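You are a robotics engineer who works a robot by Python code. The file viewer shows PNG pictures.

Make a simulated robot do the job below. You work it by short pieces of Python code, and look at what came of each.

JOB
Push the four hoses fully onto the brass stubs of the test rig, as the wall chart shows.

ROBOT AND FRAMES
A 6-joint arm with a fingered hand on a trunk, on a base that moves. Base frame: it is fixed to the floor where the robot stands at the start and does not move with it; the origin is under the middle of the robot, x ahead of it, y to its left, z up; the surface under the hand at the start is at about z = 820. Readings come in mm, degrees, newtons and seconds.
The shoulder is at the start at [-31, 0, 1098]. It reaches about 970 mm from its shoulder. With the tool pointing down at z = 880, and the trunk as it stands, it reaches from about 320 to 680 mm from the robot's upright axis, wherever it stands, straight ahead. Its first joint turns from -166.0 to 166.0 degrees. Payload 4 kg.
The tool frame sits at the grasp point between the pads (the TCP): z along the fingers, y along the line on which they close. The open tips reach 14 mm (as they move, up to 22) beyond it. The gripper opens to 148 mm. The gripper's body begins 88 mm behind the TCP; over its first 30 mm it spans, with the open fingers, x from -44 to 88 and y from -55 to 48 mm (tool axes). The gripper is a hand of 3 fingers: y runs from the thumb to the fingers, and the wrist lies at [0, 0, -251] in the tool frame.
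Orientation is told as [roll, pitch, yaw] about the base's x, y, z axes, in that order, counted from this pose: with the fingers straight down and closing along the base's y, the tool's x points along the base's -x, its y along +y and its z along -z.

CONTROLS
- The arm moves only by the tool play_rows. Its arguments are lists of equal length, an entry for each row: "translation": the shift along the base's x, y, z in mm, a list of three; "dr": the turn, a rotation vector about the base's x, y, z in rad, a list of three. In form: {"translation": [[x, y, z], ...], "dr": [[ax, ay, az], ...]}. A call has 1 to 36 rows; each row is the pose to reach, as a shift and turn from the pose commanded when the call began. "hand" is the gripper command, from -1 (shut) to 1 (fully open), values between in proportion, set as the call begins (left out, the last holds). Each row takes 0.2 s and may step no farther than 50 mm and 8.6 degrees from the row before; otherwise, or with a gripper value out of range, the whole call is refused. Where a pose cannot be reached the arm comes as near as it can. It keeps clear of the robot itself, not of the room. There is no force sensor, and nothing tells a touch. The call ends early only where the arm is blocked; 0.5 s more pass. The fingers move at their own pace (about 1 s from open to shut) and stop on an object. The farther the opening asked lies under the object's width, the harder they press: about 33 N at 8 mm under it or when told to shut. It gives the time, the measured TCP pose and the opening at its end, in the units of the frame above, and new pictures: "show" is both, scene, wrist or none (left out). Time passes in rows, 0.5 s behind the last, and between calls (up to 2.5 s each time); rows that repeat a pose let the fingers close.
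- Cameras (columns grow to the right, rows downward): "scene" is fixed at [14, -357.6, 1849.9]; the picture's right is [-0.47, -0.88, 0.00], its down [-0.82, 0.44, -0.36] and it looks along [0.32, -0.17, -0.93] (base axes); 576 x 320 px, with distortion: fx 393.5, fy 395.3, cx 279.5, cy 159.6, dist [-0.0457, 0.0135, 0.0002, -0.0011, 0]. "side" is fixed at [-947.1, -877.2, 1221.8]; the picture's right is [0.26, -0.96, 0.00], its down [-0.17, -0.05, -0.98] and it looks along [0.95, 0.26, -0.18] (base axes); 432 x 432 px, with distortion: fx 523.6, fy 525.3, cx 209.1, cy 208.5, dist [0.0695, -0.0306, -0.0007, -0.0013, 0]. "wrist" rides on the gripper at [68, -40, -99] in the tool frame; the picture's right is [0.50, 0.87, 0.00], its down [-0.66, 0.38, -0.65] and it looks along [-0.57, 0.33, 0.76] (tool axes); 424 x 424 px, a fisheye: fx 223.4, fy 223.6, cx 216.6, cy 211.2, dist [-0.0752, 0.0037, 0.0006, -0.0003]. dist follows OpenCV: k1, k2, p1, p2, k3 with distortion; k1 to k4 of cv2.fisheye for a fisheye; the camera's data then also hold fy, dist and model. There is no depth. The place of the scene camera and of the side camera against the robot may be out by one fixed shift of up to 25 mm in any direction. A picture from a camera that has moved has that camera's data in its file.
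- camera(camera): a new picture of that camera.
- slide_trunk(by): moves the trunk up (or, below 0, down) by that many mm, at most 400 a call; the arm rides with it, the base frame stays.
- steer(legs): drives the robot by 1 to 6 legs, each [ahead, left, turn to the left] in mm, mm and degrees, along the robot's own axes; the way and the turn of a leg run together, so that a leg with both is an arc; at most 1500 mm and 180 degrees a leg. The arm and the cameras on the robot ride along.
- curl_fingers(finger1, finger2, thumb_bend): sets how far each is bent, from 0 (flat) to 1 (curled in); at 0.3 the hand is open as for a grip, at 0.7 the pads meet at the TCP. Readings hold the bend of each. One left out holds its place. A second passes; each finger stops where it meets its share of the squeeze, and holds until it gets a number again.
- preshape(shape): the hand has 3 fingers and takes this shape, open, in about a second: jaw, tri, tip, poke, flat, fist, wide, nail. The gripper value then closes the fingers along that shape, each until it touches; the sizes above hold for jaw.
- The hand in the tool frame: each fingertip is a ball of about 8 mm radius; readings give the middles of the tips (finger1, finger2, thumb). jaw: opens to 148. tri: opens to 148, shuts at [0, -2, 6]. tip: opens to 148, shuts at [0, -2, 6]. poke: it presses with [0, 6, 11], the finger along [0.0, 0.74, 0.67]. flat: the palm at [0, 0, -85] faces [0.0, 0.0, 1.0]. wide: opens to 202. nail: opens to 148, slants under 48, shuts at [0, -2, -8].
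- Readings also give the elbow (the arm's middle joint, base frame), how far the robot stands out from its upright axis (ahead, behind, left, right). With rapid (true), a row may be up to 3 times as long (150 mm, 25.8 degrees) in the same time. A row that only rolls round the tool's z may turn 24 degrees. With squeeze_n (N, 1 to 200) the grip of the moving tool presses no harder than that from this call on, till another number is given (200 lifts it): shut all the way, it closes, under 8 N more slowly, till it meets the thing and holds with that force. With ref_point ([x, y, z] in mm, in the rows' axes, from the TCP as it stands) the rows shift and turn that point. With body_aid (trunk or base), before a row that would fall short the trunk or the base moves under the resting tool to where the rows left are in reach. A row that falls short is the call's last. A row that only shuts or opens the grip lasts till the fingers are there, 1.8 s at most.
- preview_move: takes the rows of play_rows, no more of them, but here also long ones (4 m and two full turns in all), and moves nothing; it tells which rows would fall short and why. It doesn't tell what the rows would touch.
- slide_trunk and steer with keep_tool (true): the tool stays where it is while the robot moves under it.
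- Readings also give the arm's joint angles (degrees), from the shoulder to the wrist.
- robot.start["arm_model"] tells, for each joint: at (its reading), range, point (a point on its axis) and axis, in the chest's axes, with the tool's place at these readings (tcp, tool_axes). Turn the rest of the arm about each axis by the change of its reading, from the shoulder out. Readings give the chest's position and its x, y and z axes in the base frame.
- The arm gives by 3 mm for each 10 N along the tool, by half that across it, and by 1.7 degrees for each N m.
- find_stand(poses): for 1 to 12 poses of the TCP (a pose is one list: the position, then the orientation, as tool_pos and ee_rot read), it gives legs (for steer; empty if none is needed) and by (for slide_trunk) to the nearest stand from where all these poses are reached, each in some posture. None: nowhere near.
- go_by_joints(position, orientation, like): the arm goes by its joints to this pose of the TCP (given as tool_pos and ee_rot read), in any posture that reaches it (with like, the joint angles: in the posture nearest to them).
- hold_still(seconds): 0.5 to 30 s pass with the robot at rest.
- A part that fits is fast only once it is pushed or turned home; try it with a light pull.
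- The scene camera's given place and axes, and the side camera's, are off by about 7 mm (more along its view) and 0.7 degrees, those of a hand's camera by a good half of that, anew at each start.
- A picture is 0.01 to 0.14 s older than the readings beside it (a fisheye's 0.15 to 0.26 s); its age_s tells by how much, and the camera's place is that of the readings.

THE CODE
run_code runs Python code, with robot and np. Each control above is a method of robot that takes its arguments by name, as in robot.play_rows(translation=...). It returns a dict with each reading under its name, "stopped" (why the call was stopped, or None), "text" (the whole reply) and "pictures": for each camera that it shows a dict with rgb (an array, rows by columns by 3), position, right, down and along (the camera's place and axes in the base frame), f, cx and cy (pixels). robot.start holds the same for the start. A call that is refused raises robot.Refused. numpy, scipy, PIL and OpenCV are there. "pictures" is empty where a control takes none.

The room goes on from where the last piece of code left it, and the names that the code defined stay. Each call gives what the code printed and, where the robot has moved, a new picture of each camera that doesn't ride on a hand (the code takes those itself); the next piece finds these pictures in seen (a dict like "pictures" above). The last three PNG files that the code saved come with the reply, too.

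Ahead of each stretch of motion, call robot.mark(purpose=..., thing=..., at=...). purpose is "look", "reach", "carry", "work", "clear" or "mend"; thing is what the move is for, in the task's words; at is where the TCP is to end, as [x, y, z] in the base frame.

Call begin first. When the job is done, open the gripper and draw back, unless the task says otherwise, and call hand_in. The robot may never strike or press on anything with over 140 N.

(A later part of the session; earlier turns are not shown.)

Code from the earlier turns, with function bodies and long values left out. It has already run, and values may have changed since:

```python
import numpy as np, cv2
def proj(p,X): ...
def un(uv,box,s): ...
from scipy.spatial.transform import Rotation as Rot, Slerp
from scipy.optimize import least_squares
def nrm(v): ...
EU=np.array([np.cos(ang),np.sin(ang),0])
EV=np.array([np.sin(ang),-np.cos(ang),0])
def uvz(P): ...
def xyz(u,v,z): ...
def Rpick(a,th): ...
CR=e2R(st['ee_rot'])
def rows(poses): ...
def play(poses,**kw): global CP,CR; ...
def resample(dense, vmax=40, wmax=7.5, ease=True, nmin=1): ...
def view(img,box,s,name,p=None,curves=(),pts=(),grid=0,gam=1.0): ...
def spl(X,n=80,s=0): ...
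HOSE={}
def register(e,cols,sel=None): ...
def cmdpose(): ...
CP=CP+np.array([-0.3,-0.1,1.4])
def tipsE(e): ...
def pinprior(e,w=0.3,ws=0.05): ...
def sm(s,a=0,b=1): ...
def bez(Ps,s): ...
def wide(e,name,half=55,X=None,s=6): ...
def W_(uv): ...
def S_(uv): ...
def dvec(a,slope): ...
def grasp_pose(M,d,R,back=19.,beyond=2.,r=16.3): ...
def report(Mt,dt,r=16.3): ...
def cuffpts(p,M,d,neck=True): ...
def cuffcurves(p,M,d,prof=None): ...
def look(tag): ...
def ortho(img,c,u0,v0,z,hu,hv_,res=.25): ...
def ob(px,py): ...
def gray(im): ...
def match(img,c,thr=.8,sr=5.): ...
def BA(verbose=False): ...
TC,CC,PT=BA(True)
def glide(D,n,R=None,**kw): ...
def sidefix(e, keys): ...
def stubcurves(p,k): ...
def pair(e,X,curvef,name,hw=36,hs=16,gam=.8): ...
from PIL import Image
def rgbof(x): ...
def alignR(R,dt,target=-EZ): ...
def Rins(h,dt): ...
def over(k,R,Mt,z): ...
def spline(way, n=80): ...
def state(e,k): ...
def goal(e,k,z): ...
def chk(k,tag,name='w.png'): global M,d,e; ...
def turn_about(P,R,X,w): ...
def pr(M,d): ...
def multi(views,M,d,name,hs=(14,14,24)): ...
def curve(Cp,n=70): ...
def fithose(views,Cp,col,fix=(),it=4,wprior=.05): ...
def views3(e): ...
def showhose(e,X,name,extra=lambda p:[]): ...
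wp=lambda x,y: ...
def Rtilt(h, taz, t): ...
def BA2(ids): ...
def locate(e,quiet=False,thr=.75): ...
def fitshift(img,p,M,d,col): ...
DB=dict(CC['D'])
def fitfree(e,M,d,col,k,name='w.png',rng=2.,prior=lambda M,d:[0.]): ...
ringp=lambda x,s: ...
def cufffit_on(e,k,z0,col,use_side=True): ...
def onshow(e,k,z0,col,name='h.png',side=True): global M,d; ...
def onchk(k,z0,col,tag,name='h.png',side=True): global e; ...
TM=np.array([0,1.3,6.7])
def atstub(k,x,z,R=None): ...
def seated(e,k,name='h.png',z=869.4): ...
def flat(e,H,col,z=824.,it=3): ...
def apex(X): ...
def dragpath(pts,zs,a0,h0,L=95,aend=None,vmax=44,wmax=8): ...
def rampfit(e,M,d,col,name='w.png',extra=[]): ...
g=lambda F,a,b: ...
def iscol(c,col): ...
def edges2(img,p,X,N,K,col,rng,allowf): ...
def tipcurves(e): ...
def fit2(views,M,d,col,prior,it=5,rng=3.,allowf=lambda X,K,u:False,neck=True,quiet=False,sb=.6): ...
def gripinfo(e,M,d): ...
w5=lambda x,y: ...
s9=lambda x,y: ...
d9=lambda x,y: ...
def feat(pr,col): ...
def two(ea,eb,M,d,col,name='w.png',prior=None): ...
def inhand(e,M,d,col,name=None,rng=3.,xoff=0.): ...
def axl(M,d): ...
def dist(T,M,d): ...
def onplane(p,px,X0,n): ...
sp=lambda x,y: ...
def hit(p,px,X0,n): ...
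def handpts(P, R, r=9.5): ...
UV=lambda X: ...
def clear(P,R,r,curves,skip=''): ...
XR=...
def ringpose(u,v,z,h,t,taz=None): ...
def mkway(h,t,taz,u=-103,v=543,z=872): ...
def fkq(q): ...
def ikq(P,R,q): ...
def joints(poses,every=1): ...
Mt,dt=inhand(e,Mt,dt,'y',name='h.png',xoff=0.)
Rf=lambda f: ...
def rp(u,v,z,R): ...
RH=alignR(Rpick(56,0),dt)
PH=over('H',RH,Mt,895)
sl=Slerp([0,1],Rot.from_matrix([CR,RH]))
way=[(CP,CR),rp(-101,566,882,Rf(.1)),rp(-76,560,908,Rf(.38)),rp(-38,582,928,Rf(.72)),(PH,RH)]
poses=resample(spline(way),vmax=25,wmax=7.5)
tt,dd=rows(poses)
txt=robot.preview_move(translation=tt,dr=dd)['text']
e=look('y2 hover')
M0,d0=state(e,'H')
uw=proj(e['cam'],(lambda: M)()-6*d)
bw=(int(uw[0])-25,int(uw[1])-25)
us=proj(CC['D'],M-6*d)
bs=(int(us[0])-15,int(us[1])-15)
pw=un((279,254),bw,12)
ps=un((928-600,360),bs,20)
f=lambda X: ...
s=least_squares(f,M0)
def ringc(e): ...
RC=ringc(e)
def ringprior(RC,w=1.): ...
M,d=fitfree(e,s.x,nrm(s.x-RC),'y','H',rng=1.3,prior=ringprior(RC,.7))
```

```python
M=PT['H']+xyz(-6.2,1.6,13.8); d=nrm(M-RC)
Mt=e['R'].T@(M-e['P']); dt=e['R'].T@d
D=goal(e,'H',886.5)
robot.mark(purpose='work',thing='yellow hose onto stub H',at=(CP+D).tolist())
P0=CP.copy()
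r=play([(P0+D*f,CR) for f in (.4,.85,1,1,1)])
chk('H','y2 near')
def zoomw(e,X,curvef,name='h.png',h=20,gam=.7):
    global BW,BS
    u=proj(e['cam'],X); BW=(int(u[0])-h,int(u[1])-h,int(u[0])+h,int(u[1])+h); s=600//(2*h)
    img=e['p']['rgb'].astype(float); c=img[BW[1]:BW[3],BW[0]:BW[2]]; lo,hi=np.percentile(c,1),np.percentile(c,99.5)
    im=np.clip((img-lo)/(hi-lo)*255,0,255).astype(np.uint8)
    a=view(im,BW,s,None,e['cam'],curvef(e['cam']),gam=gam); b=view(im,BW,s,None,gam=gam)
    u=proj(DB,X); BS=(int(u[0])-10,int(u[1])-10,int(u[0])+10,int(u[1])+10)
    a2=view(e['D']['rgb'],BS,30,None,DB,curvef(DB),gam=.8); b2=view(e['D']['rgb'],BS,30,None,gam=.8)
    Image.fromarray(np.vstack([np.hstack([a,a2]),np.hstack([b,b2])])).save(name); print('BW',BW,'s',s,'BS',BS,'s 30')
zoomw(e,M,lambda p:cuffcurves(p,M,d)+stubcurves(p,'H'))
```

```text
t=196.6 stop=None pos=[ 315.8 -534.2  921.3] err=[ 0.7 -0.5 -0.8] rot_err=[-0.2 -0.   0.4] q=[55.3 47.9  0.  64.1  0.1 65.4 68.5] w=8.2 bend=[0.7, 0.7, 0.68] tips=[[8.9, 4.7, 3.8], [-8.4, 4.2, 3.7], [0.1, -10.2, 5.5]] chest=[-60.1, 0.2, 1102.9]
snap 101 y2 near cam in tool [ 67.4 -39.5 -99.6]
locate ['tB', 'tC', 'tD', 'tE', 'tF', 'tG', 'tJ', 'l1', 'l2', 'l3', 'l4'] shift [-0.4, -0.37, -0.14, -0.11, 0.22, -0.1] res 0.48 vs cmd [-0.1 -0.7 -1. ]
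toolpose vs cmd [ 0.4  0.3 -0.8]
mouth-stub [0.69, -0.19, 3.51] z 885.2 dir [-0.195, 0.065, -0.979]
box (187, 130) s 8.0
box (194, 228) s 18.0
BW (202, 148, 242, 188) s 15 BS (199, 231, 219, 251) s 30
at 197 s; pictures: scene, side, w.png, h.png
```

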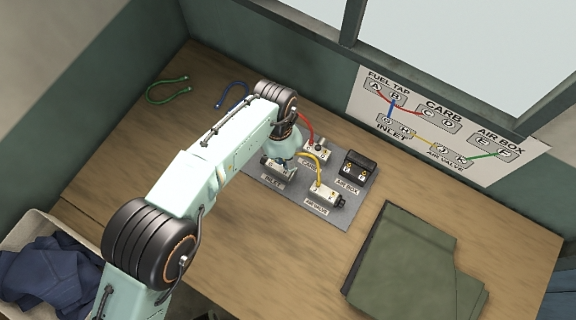

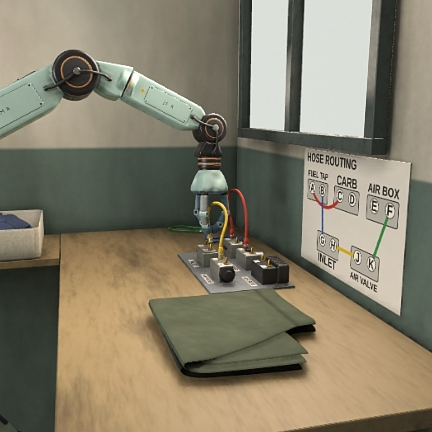

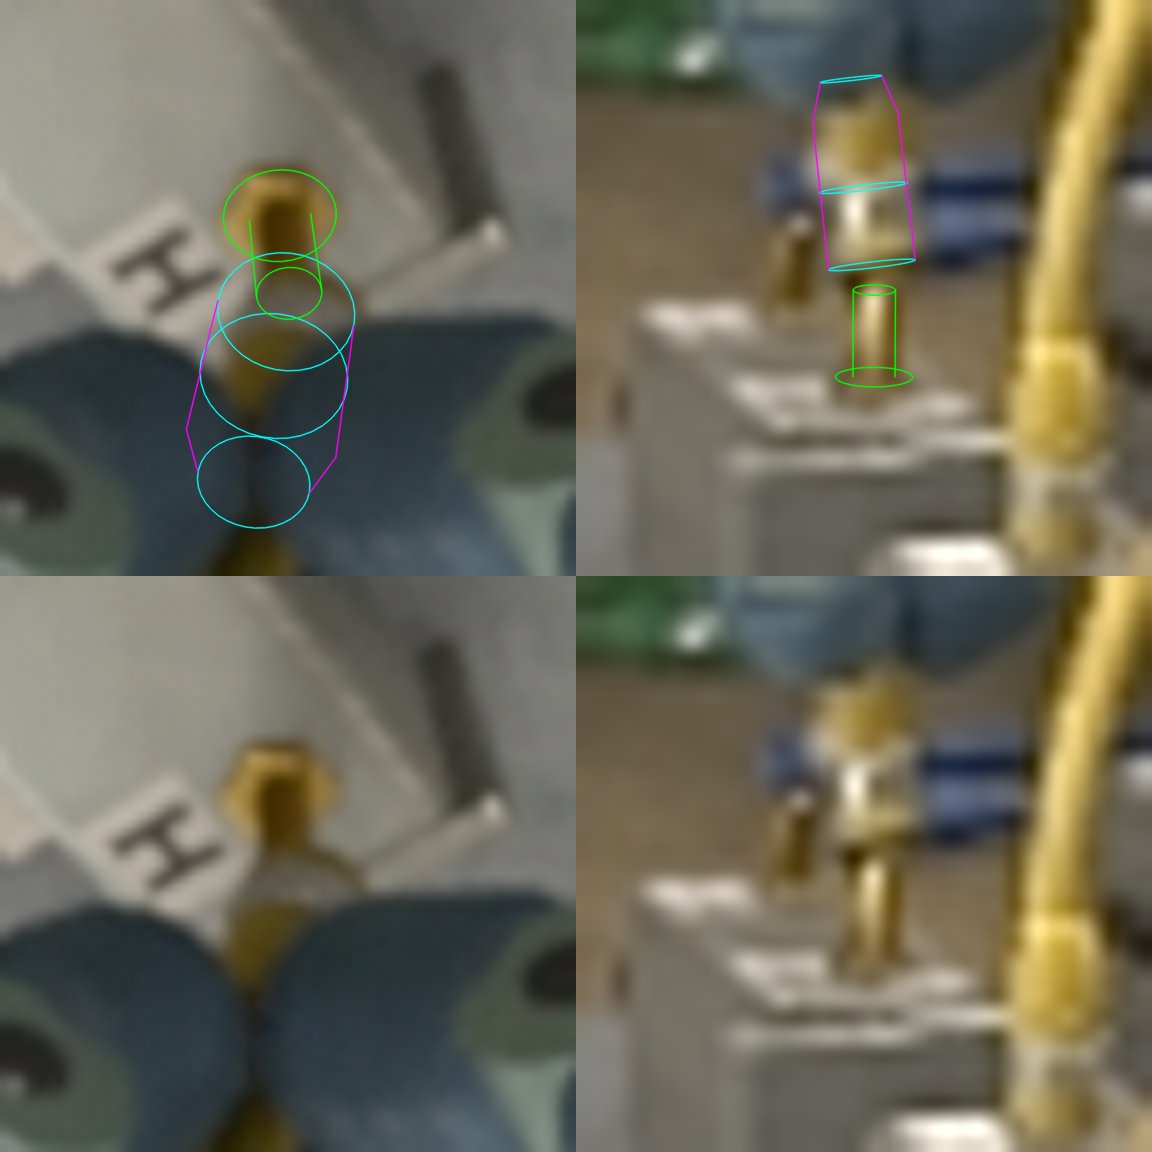

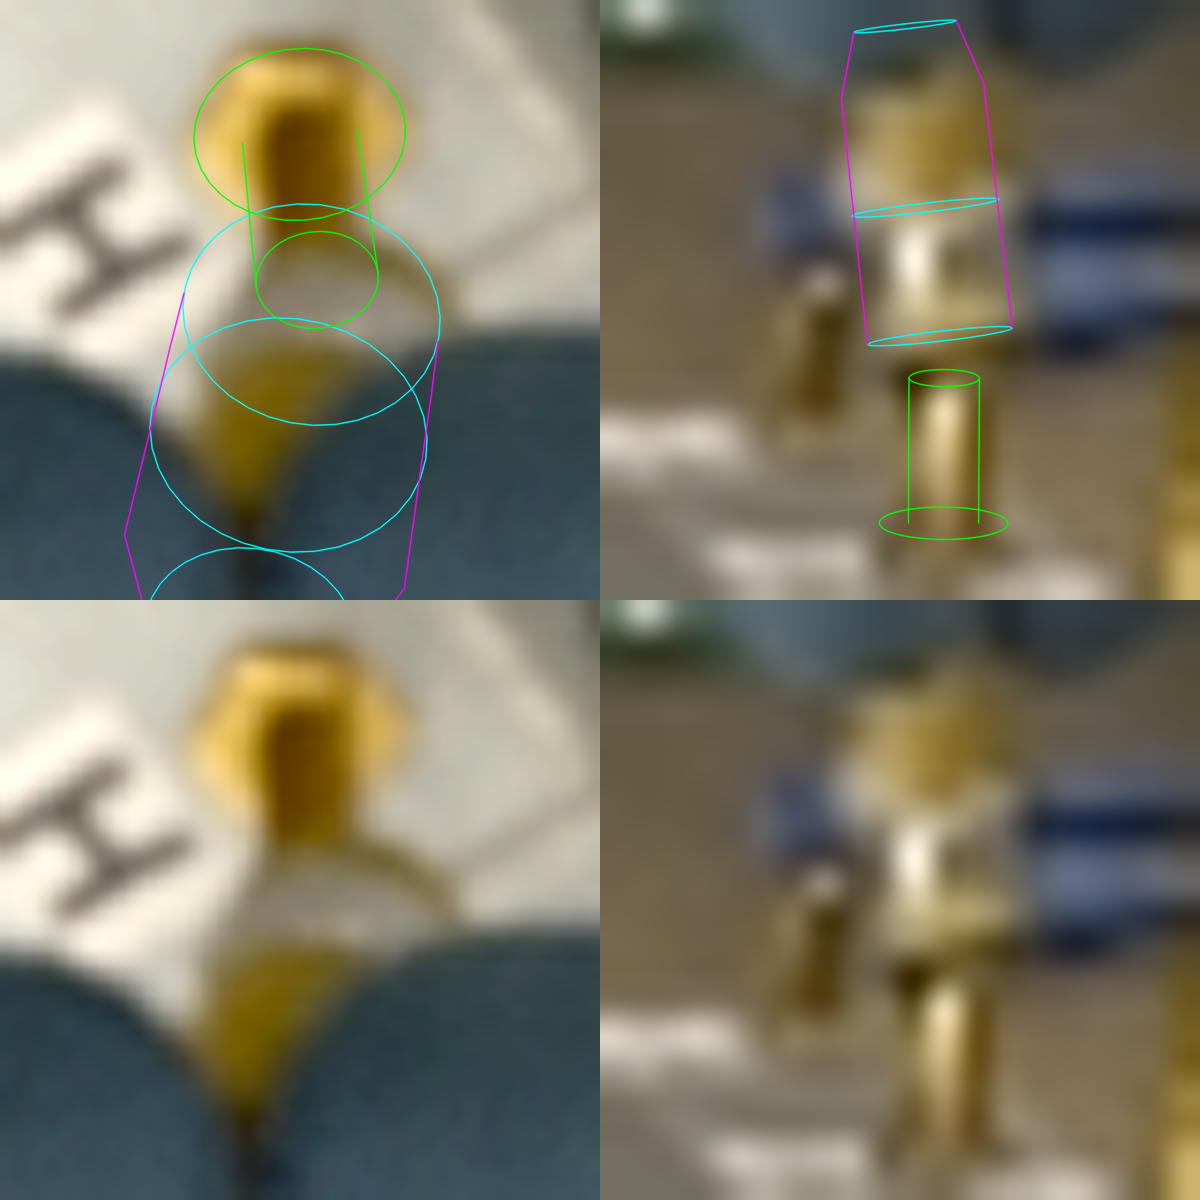

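```python
pw=un((344,338),BW,15); RC=ringc(e)
f=lambda X:np.r_[proj(e['cam'],X)-pw,(X[2]-884.7)*3]
M=least_squares(f,M).x; d=nrm(M-RC); print(uvz(M)-uvz(PT['H']),np.linalg.norm(M-RC),d@EU,d@EV)
zoomw(e,M,lambda p:cuffcurves(p,M,d)+stubcurves(p,'H'))
```

```text
[-1.7  0.2  3. ] 33.23935036585041 -0.24859190674659032 0.06507763618799303
BW (204, 150, 244, 190) s 15 BS (200, 232, 220, 252) s 30
at 197 s; pictures: h.png
```

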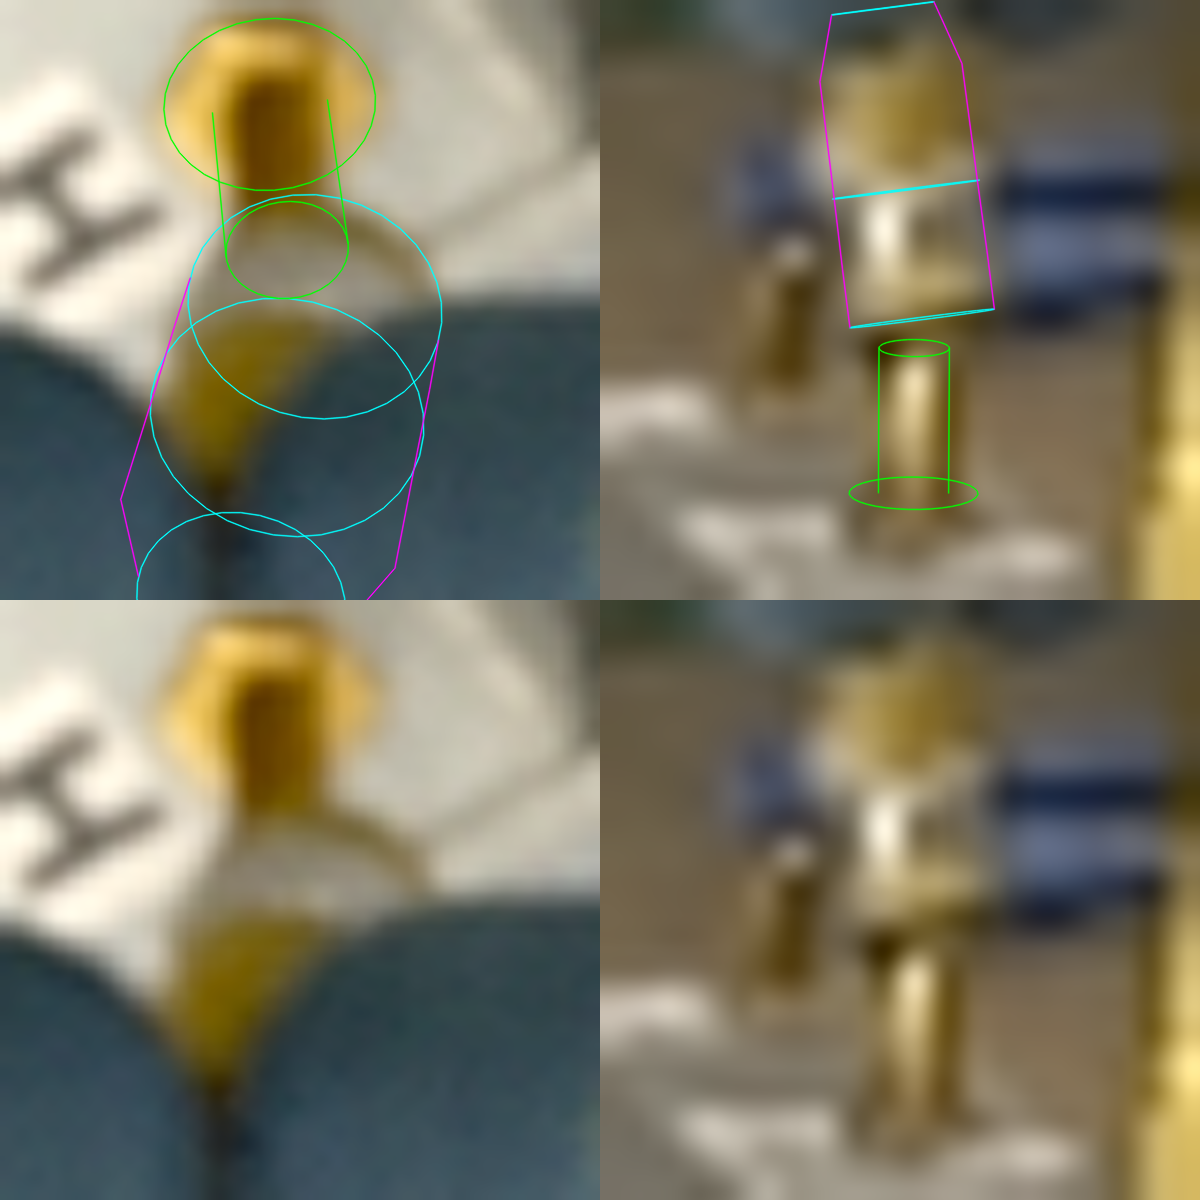

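```python
P0=CP.copy()
r=play([(P0+xyz(*q),CR) for q in ((2.5,0,0),(2.5,0,-2),(1.5,.2,-4),(.3,.5,-5.5),(.3,.5,-5.5),(.3,.5,-5.5))])
e=look('y2 hook'); locate(e); RC=ringc(e); print(uvz(RC)-uvz(PT['H']))
M=PT['H'].copy(); M[2]=RC[2]-32; d=nrm(M-RC)
zoomw(e,M,lambda p:cuffcurves(p,M,d)+stubcurves(p,'H'))
```

```text
t=198.2 stop=None pos=[ 315.9 -534.8  915.5] err=[ 0.2 -0.8 -1.1] rot_err=[-0.2 -0.   0.4] q=[55.3 48.4  0.  64.1  0.2 64.9 68.5] w=8.3 bend=[0.7, 0.7, 0.68] tips=[[8.9, 4.7, 3.8], [-8.4, 4.2, 3.7], [0.1, -10.2, 5.5]] chest=[-60.1, 0.2, 1102.9]
snap 102 y2 hook cam in tool [  68.8  -39.4 -100.4]
locate ['tB', 'tC', 'tD', 'tE', 'tF', 'tG', 'tJ', 'l1', 'l2', 'l3', 'l4'] shift [-0.65, -0.08, -0.39, -0.12, 0.15, -0.1] res 0.49 vs cmd [-0.6 -0.5 -1.2]
[ 6.3 -1.3 29.4]
BW (201, 149, 241, 189) s 15 BS (199, 234, 219, 254) s 30
at 198 s; pictures: scene, side, h.png
```

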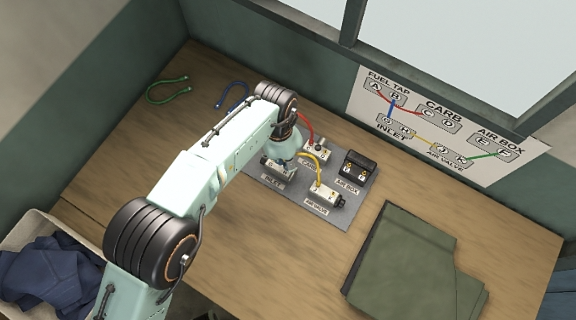

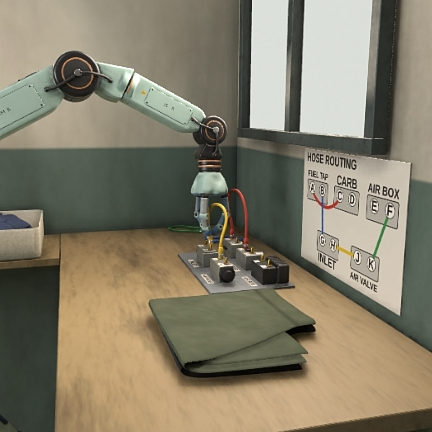

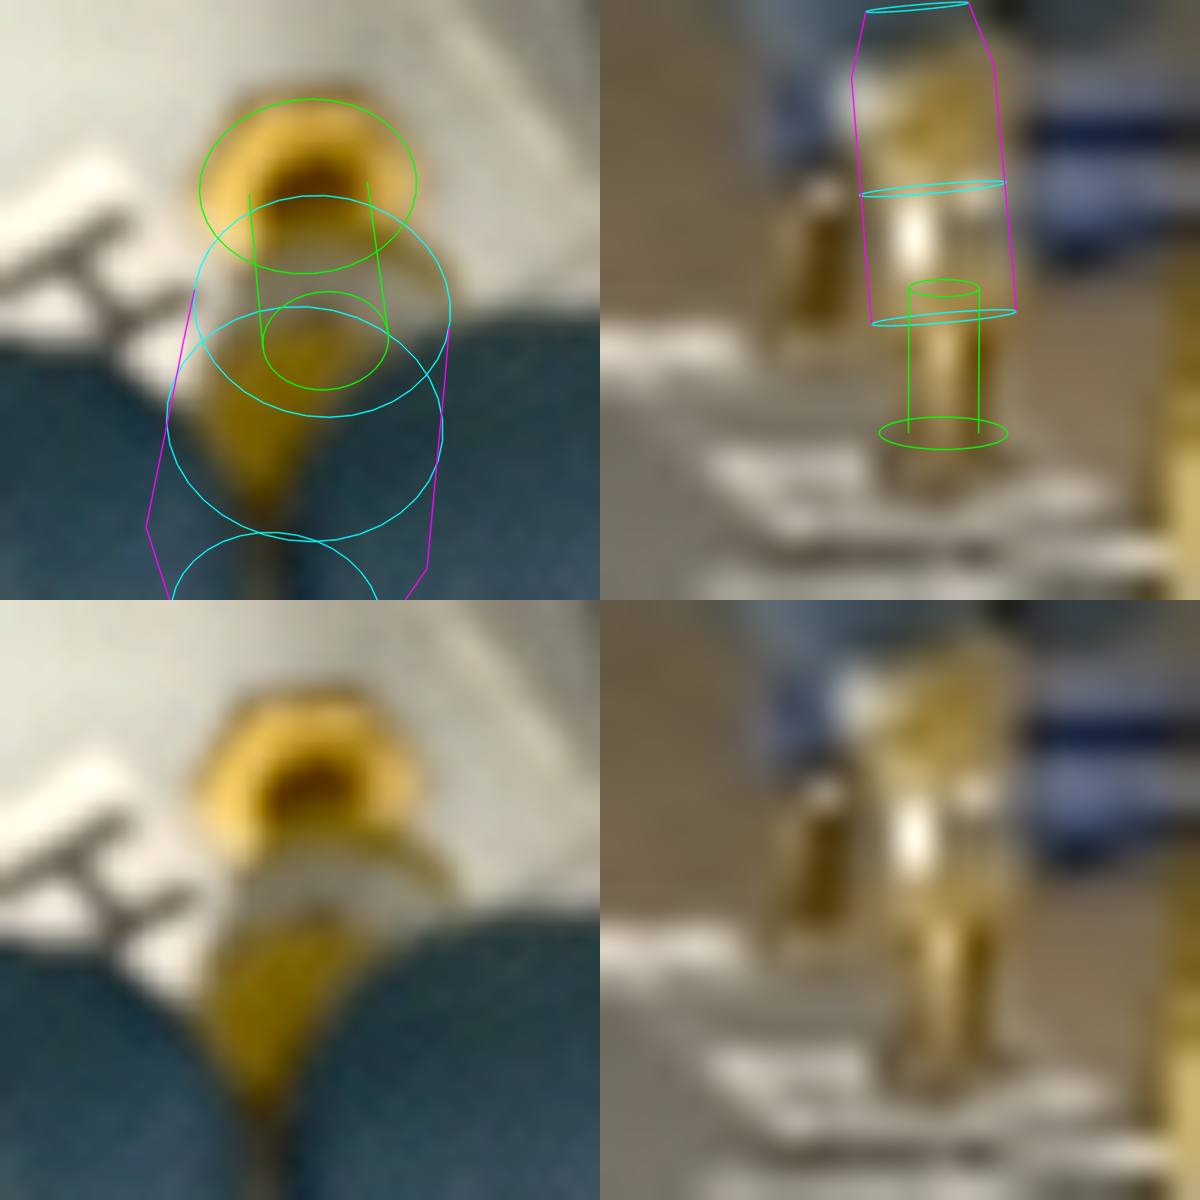

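```python
P0=CP.copy()
r=play([(P0+xyz(*q),CR) for q in ((-2.5,.5,-.5),(-5,1,-1.5),(-6.3,1.3,-3),(-6.3,1.3,-4.5),(-6.3,1.3,-4.5),(-6.3,1.3,-4.5))])
e=look('y2 up'); locate(e); RC=ringc(e); print(uvz(RC)-uvz(PT['H']))
M=PT['H'].copy(); M[2]=RC[2]-32; d=nrm(M-RC); print(M[2])
zoomw(e,M,lambda p:cuffcurves(p,M,d)+stubcurves(p,'H'))
```

```text
t=199.5 stop=None pos=[ 311.8 -538.8  914.4] err=[ 0.9 -0.4  2.3] rot_err=[-0.2 -0.   0.4] q=[55.8 48.6  0.  64.1  0.2 64.6 68. ] w=8.2 bend=[0.69, 0.7, 0.68] tips=[[8.9, 4.0, 4.7], [-9.4, 3.8, 5.0], [0.4, -11.3, 4.6]] chest=[-60.3, 0.4, 1102.9]
snap 103 y2 up cam in tool [ 67.2 -38.5 -97.8]
locate ['tB', 'tC', 'tD', 'tE', 'tF', 'tG', 'tJ', 'l1', 'l2', 'l3', 'l4'] shift [-0.14, 0.27, -0.37, -0.14, 0.2, -0.12] res 0.54 vs cmd [ 0.1 -1.   1.3]
[ 1.3 -0.9 26.9]
876.5880254145785
BW (196, 144, 236, 184) s 15 BS (199, 235, 219, 255) s 30
at 200 s; pictures: scene, side, h.png
```

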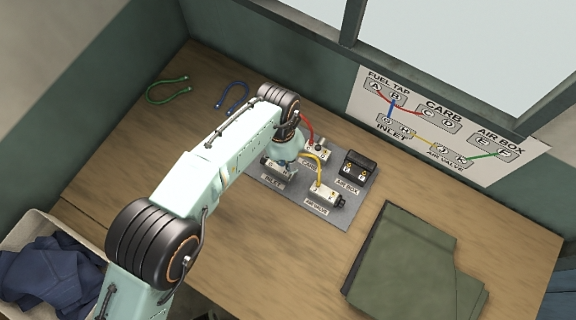

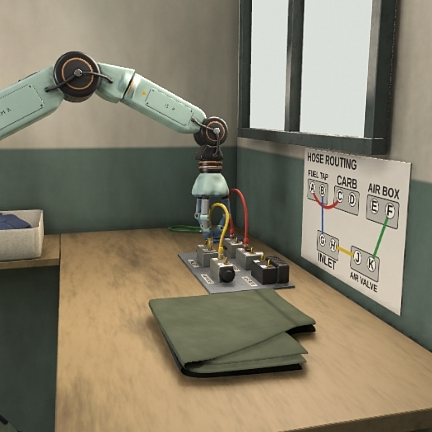

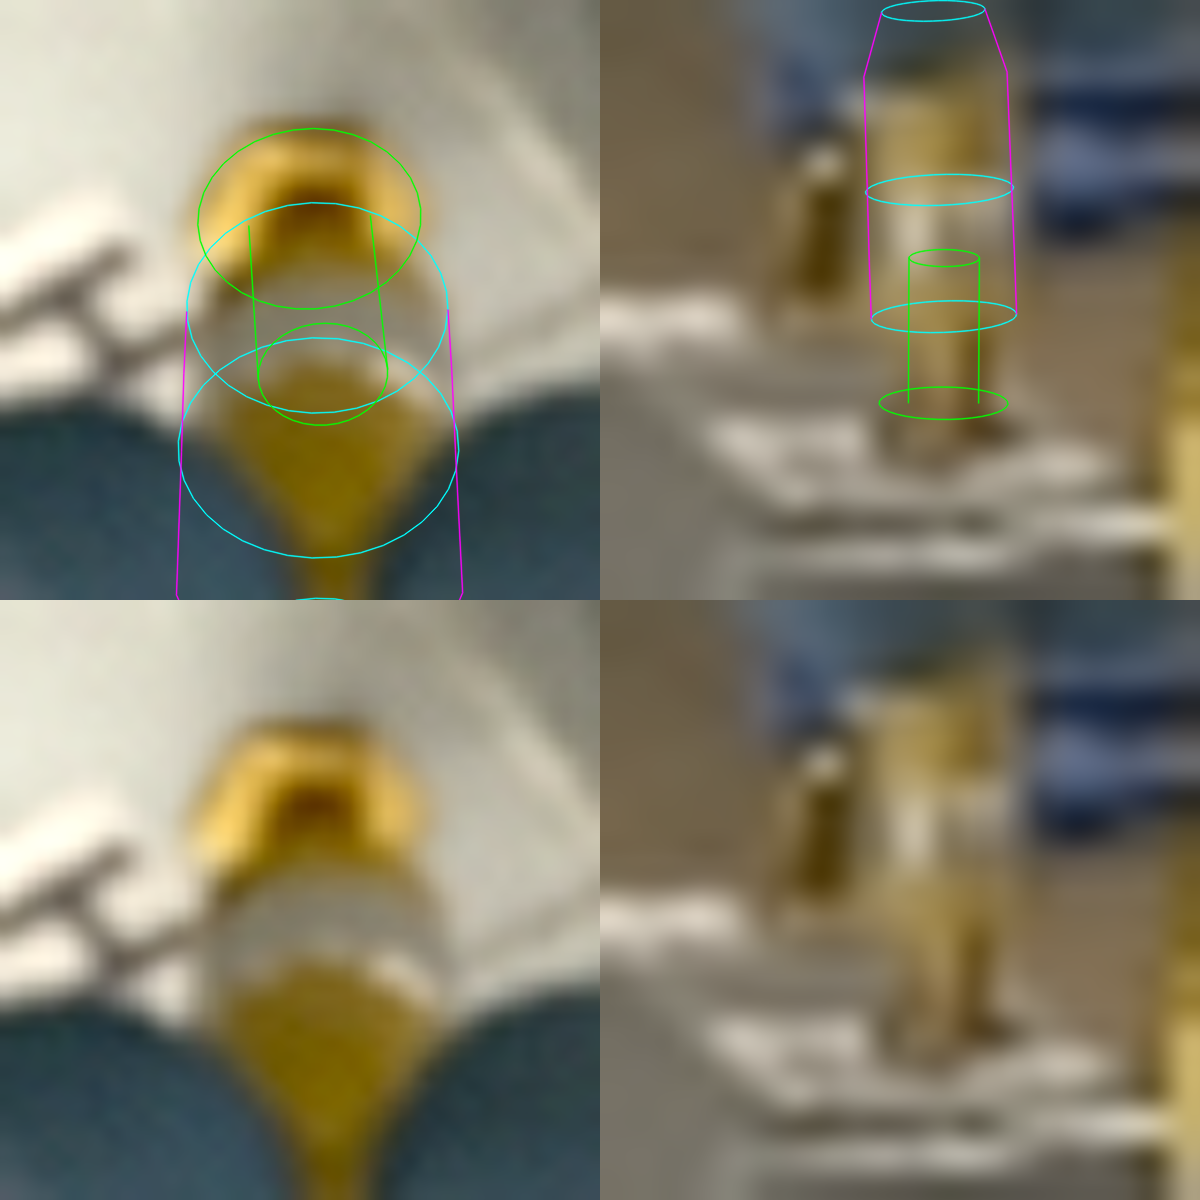

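```python
P0=CP.copy(); D=xyz(-1.0,.9,0)
r=play([(P0+D*min(1,z/8)+[0,0,-z],CR) for z in (3,8,13,17,20,20,20)])
e=look('y Hpush'); locate(e); seated(e,'H')
```

```text
t=201.4 stop=None pos=[ 312.2 -539.   900.2] err=[1.7 0.6 8.1] rot_err=[-0.5 -0.3  0.4] q=[55.6 49.6  0.  64.4  0.2 63.  68.2] w=9.4 bend=[0.7, 0.69, 0.68] tips=[[8.2, 5.7, 4.7], [-9.4, 5.3, 5.0], [1.2, -8.7, 3.9]] chest=[-59.8, 1.3, 1102.8]
snap 104 y Hpush cam in tool [ 68.7 -39.8 -98.8]
locate ['tB', 'tC', 'tD', 'tE', 'tF', 'tG', 'tJ', 'l1', 'l2', 'l3', 'l4'] shift [-1.65, 0.07, -0.03, -0.13, 0.28, -0.08] res 0.61 vs cmd [ 1.  -1.6  8.2]
toolpose vs cmd [2.4 0.4 8.3] tips-stub [[-1.6, 9.7, 895.7], [-8.7, -6.4, 896.7], [8.5, -2.8, 895.5]]
at 201 s; pictures: scene, side, h.png
```

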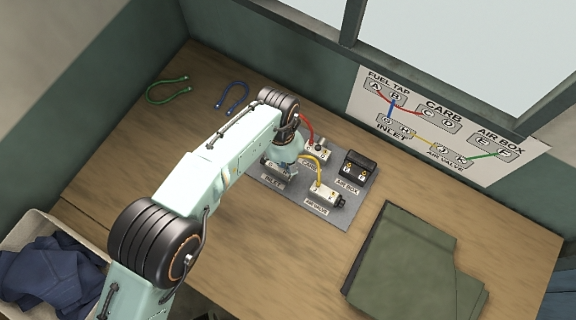

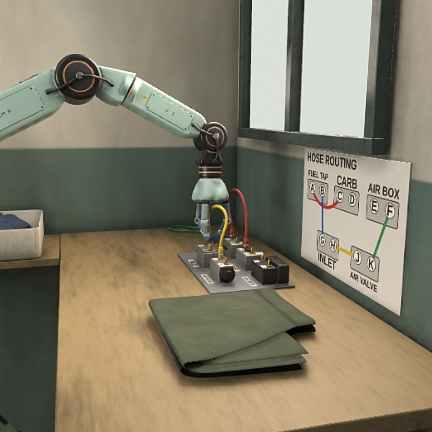

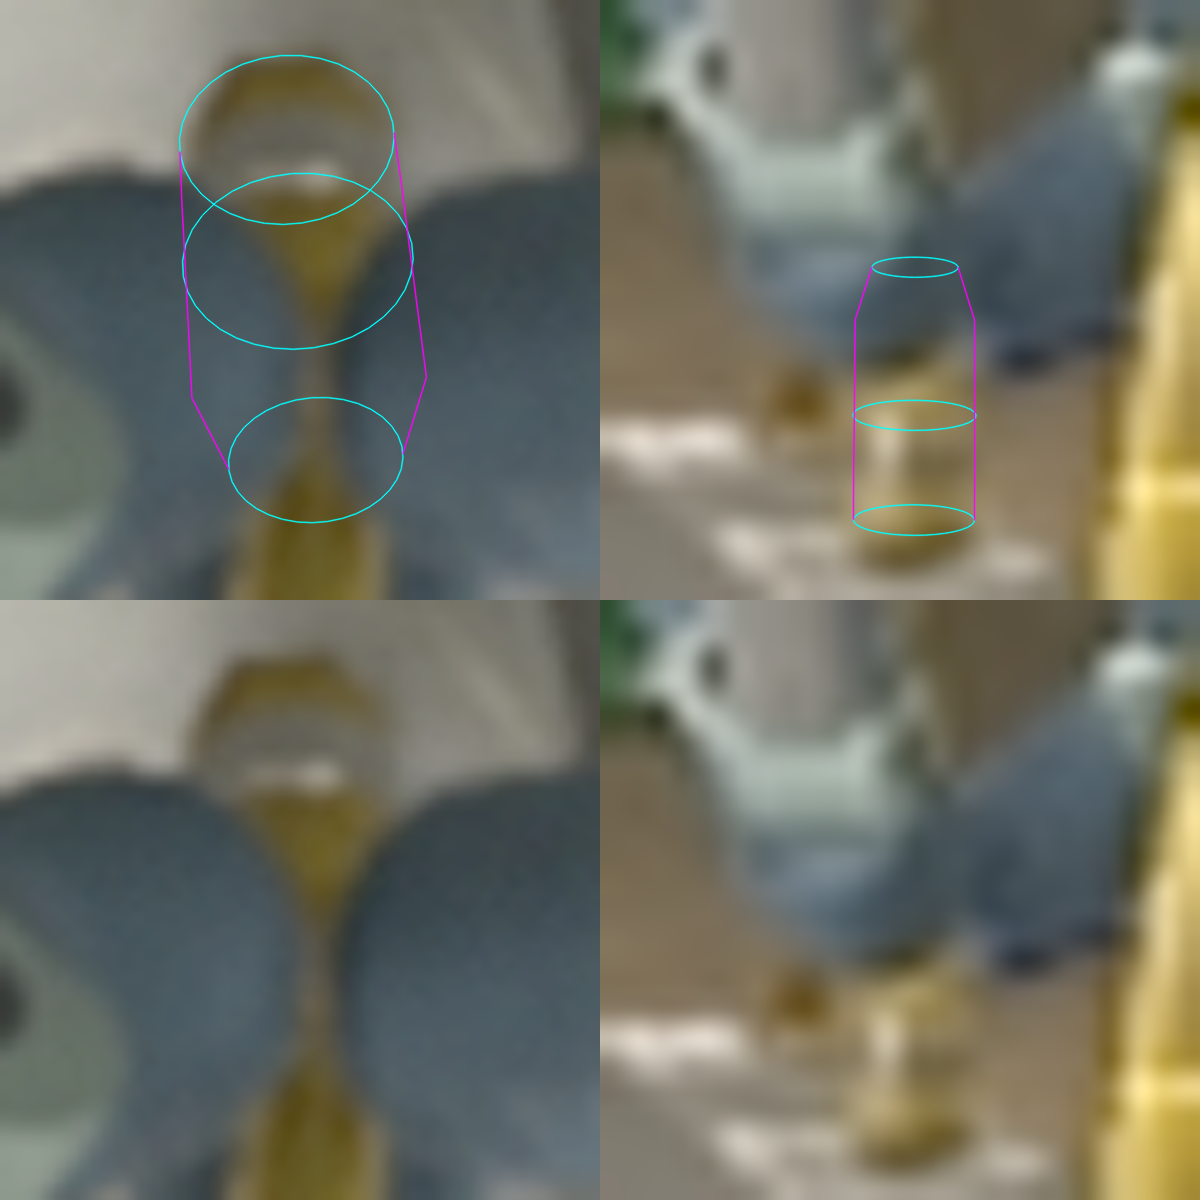

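```python
eH1=e
r=play([(CP+[0,0,-z],CR) for z in (2.5,4,4,4)])
e=look('y Hpush2'); locate(e); seated(e,'H')
u=proj(DB,PT['H']); bx=(int(u[0])-10,int(u[1])-10,int(u[0])+10,int(u[1])+10)
Image.fromarray(np.hstack([view(x['D']['rgb'],bx,28,None,gam=.8) for x in (eH1,e)])).save('w.png')
```

```text
t=202.7 stop=None pos=[ 312.6 -539.1  898.9] err=[ 2.1  0.5 10.8] rot_err=[-0.5 -0.3  0.4] q=[55.6 49.9  0.  64.1  0.2 63.  68.2] w=10.1 bend=[0.71, 0.69, 0.68] tips=[[7.4, 4.8, 2.6], [-9.0, 6.0, 5.4], [1.2, -8.7, 3.9]] chest=[-62.0, 1.8, 1102.8]
snap 105 y Hpush2 cam in tool [ 67.8 -39.6 -99.4]
locate ['tB', 'tC', 'tD', 'tE', 'tF', 'tG', 'tJ', 'l1', 'l2', 'l3', 'l4'] shift [-0.8, 0.09, -0.09, -0.12, 0.28, -0.04] res 0.56 vs cmd [ 1.2 -1.4 11.1]
toolpose vs cmd [ 1.8  0.2 11.2] tips-stub [[-0.7, 8.8, 896.6], [-9.0, -5.6, 895.3], [8.7, -2.6, 894.4]]
at 203 s; pictures: scene, side, h.png, w.png
```

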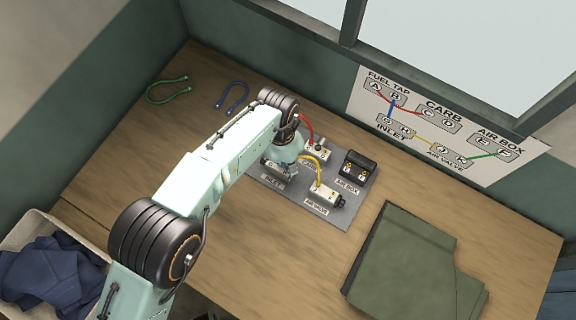

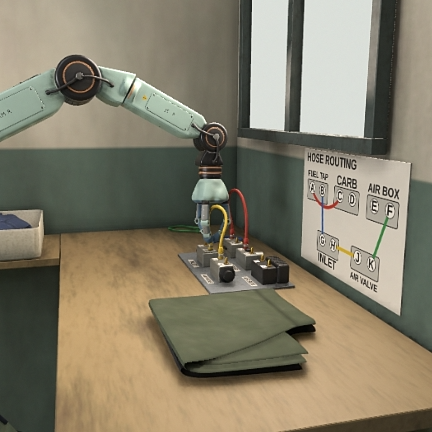

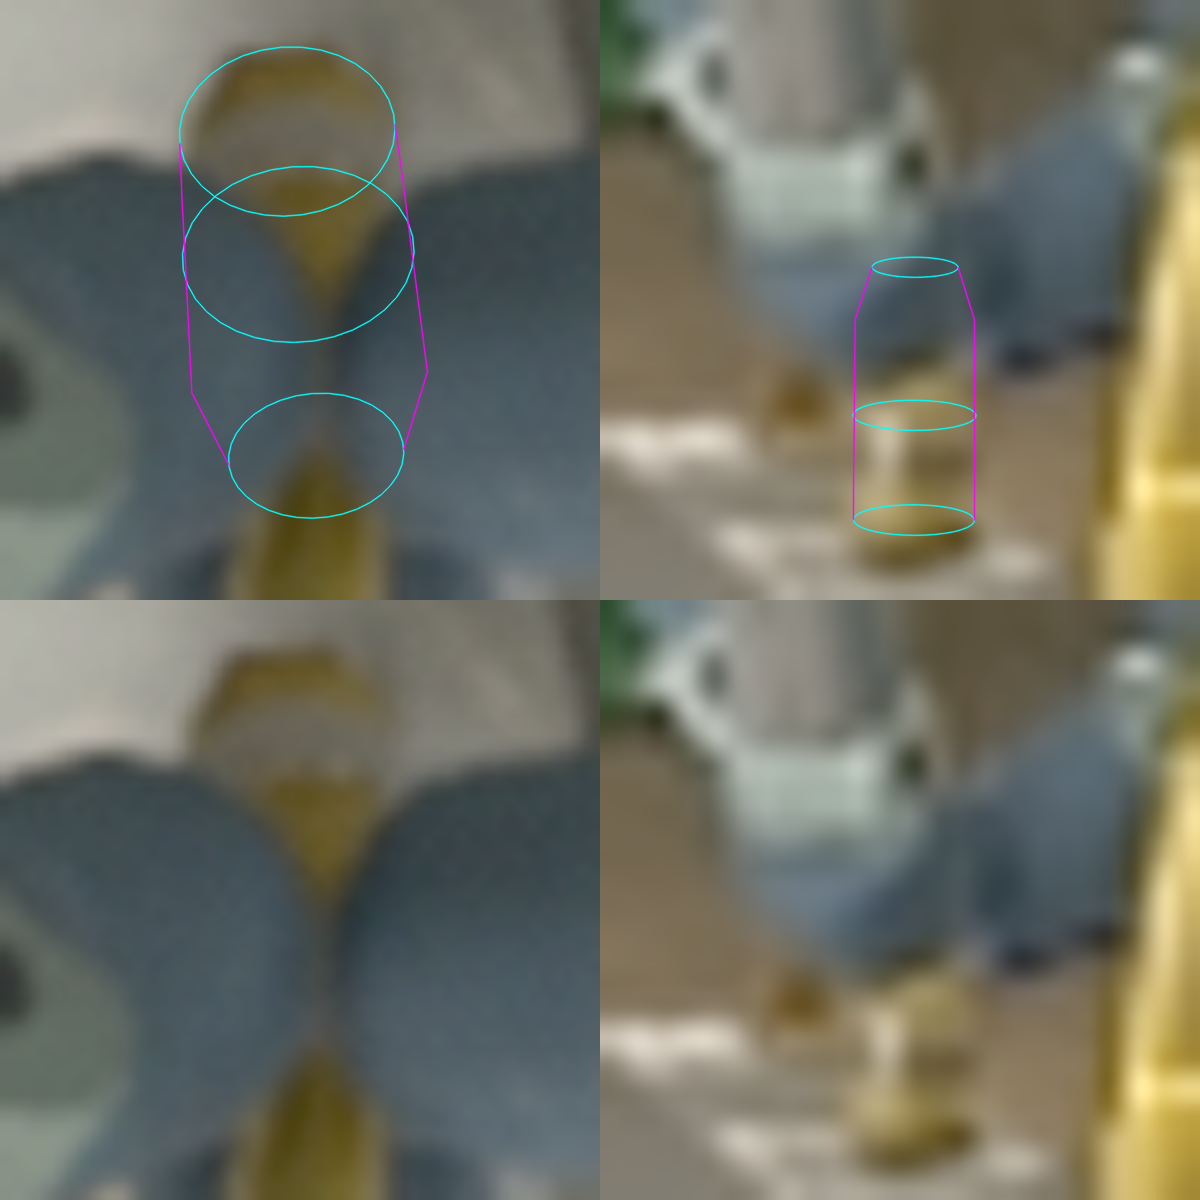

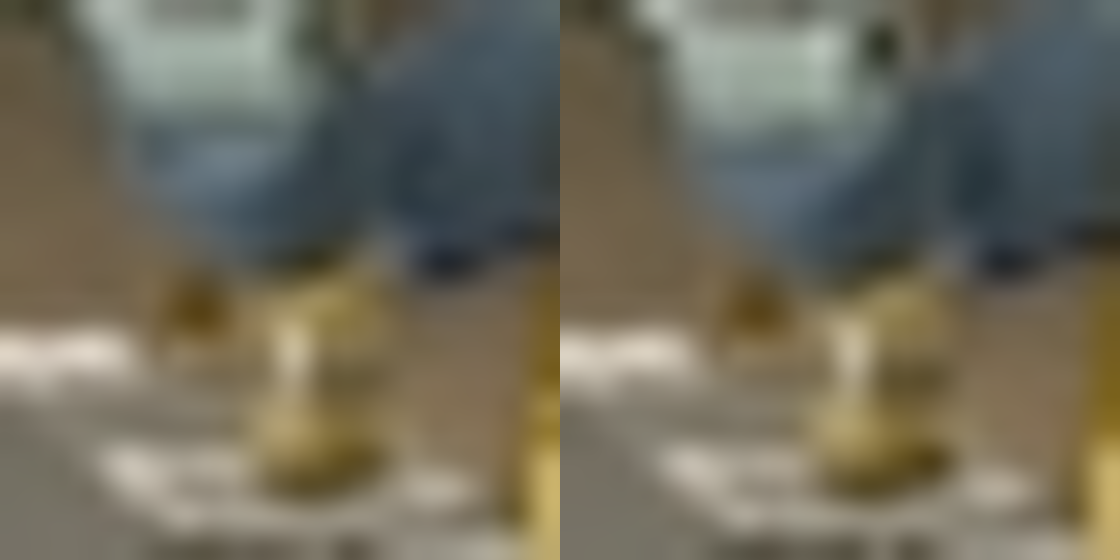

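```python
r=play([(CP+[0,0,z],CR) for z in (6,12,16,16.5,16.5)])
e=look('y Hpull'); locate(e); seated(e,'H')
Image.fromarray(np.hstack([view(x['D']['rgb'],bx,28,None,gam=.8) for x in (eH1,e)])).save('w.png')
print({k:[uvz(p).round(0).tolist() for p in v] for k,v in HOSE.items() if k in 'bg'})
```

```text
t=204.2 stop=None pos=[ 312.1 -539.5  904.4] err=[ 1.6  0.1 -0.2] rot_err=[-0.1 -0.1 -0.2] q=[55.8 49.5  0.  63.9  0.3 64.  68.5] w=7.3 bend=[0.7, 0.68, 0.68] tips=[[8.1, 5.1, 5.1], [-10.7, 5.1, 6.0], [0.6, -10.2, 5.4]] chest=[-60.4, 1.4, 1102.2]
snap 106 y Hpull cam in tool [ 67.6 -38.7 -98.8]
locate ['tB', 'tC', 'tD', 'tE', 'tF', 'tG', 'tJ', 'l1', 'l2', 'l3', 'l4'] shift [-0.77, -0.38, -0.1, -0.13, 0.24, -0.03] res 0.5 vs cmd [ 0.3 -1.1 -0.6]
toolpose vs cmd [ 1.1  0.  -0.5] tips-stub [[-1.9, 9.7, 898.9], [-9.8, -7.3, 899.6], [8.7, -3.5, 897.6]]
{'g': [[416.0, 708.0, 824.0], [418.0, 705.0, 824.0], [420.0, 702.0, 824.0], [423.0, 700.0, 824.0], [426.0, 698.0, 824.0], [428.0, 695.0, 824.0], [431.0, 693.0, 824.0], [434.0, 691.0, 824.0], [437.0, 689.0, 824.0], [440.0, 687.0, 824.0], [443.0, 685.0, 824.0], [446.0, 683.0, 824.0], [449.0, 681.0, 824.0], [452.0, 679.0, 824.0], [455.0, 677.0, 824.0], [457.0, 675.0, 824.0], [460.0, 672.0, 824.0], [462.0, 670.0, 824.0], [465.0, 667.0, 824.0], [467.0, 664.0, 824.0], [469.0, 661.0, 824.0], [470.0, 658.0, 824.0], [472.0, 654.0, 824.0], [473.0, 651.0, 824.0], [474.0, 647.0, 824.0], [475.0, 643.0, 824.0], [475.0, 640.0, 824.0], [475.0, 636.0, 824.0], [475.0, 633.0, 824.0], [474.0, 629.0, 824.0], [473.0, 626.0, 824.0], [472.0, 622.0, 824.0], [470.0, 619.0, 824.0], [468.0, 617.0, 824.0], [465.0, 614.0, 824.0], [462.0, 612.0, 824.0], [459.0, 610.0, 824.0], [456.0, 609.0, 824.0], [453.0, 607.0, 824.0], [449.0, 607.0, 824.0], [446.0, 606.0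, 824.0], [443.0, 606.0, 824.0], [439.0, 607.0, 824.0], [436.0, 607.0, 824.0], [432.0, 608.0, 824.0], [429.0, 610.0, 824.0], [426.0, 611.0, 824.0], [423.0, 613.0, 824.0], [420.0, 616.0, 824.0], [417.0, 618.0, 824.0], [415.0, 620.0, 824.0], [412.0, 623.0, 824.0], [410.0, 626.0, 824.0], [408.0, 629.0, 824.0], [406.0, 632.0, 824.0], [404.0, 635.0, 824.0], [403.0, 638.0, 824.0], [401.0, 642.0, 824.0], [400.0, 645.0, 824.0], [399.0, 648.0, 824.0], [398.0, 652.0, 824.0], [396.0, 655.0, 824.0], [395.0, 658.0, 824.0], [394.0, 662.0, 824.0], [393.0, 665.0, 824.0], [391.0, 668.0, 824.0], [390.0, 671.0, 824.0], [388.0, 675.0, 824.0], [386.0, 678.0, 824.0], [384.0, 681.0, 824.0]], 'b': [[268.0, 714.0, 824.0], [268.0, 716.0, 824.0], [269.0, 719.0, 824.0], [269.0, 722.0, 824.0], [269.0, 725.0, 824.0], [270.0, 727.0, 824.0], [271.0, 730.0, 824.0], [271.0, 733.0, 824.0], [272.0, 736.0, 824.0], [272.0, 738.0, 824.0], [273.0, 741.0, 824.0], [273.0, 744.0, 824.0], [274.0, 747.0, 824.0], [274.0, 750.0, 824.0], [275.0, 752.0, 824.0], [275.0, 755.0, 824.0], [275.0, 758.0, 824.0], [275.0, 761.0, 824.0], [274.0, 764.0, 824.0], [274.0, 766.0, 824.0], [273.0, 769.0, 824.0], [273.0, 772.0, 824.0], [272.0, 775.0, 824.0], [270.0, 777.0, 824.0], [269.0, 780.0, 824.0], [268.0, 782.0, 824.0], [266.0, 784.0, 824.0], [264.0, 786.0, 824.0], [262.0, 788.0, 824.0], [259.0, 790.0, 824.0], [257.0, 791.0, 824.0], [254.0, 792.0, 824.0], [251.0, 793.0, 824.0], [248.0, 794.0, 824.0], [246.0, 794.0, 824.0], [243.0, 794.0, 824.0], [240.0, 793.0, 824.0], [237.0, 793.0, 824.0], [235.0, 792.0, 824.0], [233.0, 791.0, 824.0], [230.0, 789.0, 824.0], [228.0, 787.0, 824.0], [226.0, 786.0, 824.0], [224.0, 783.0, 824.0], [223.0, 781.0, 824.0], [221.0, 779.0, 824.0], [220.0, 776.0, 824.0], [218.0, 774.0, 824.0], [217.0, 771.0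, 824.0], [217.0, 768.0, 824.0], [216.0, 765.0, 824.0], [216.0, 763.0, 824.0], [215.0, 760.0, 824.0], [215.0, 757.0, 824.0], [216.0, 754.0, 824.0], [216.0, 751.0, 824.0], [217.0, 749.0, 824.0], [218.0, 746.0, 824.0], [219.0, 743.0, 824.0], [219.0, 740.0, 824.0], [220.0, 738.0, 824.0], [221.0, 735.0, 824.0], [222.0, 732.0, 824.0], [223.0, 730.0, 824.0], [224.0, 727.0, 824.0], [225.0, 724.0, 824.0], [226.0, 722.0, 824.0], [226.0, 719.0, 824.0], [226.0, 716.0, 824.0], [227.0, 713.0, 824.0]]}
at 204 s; pictures: scene, side, h.png, w.png
```

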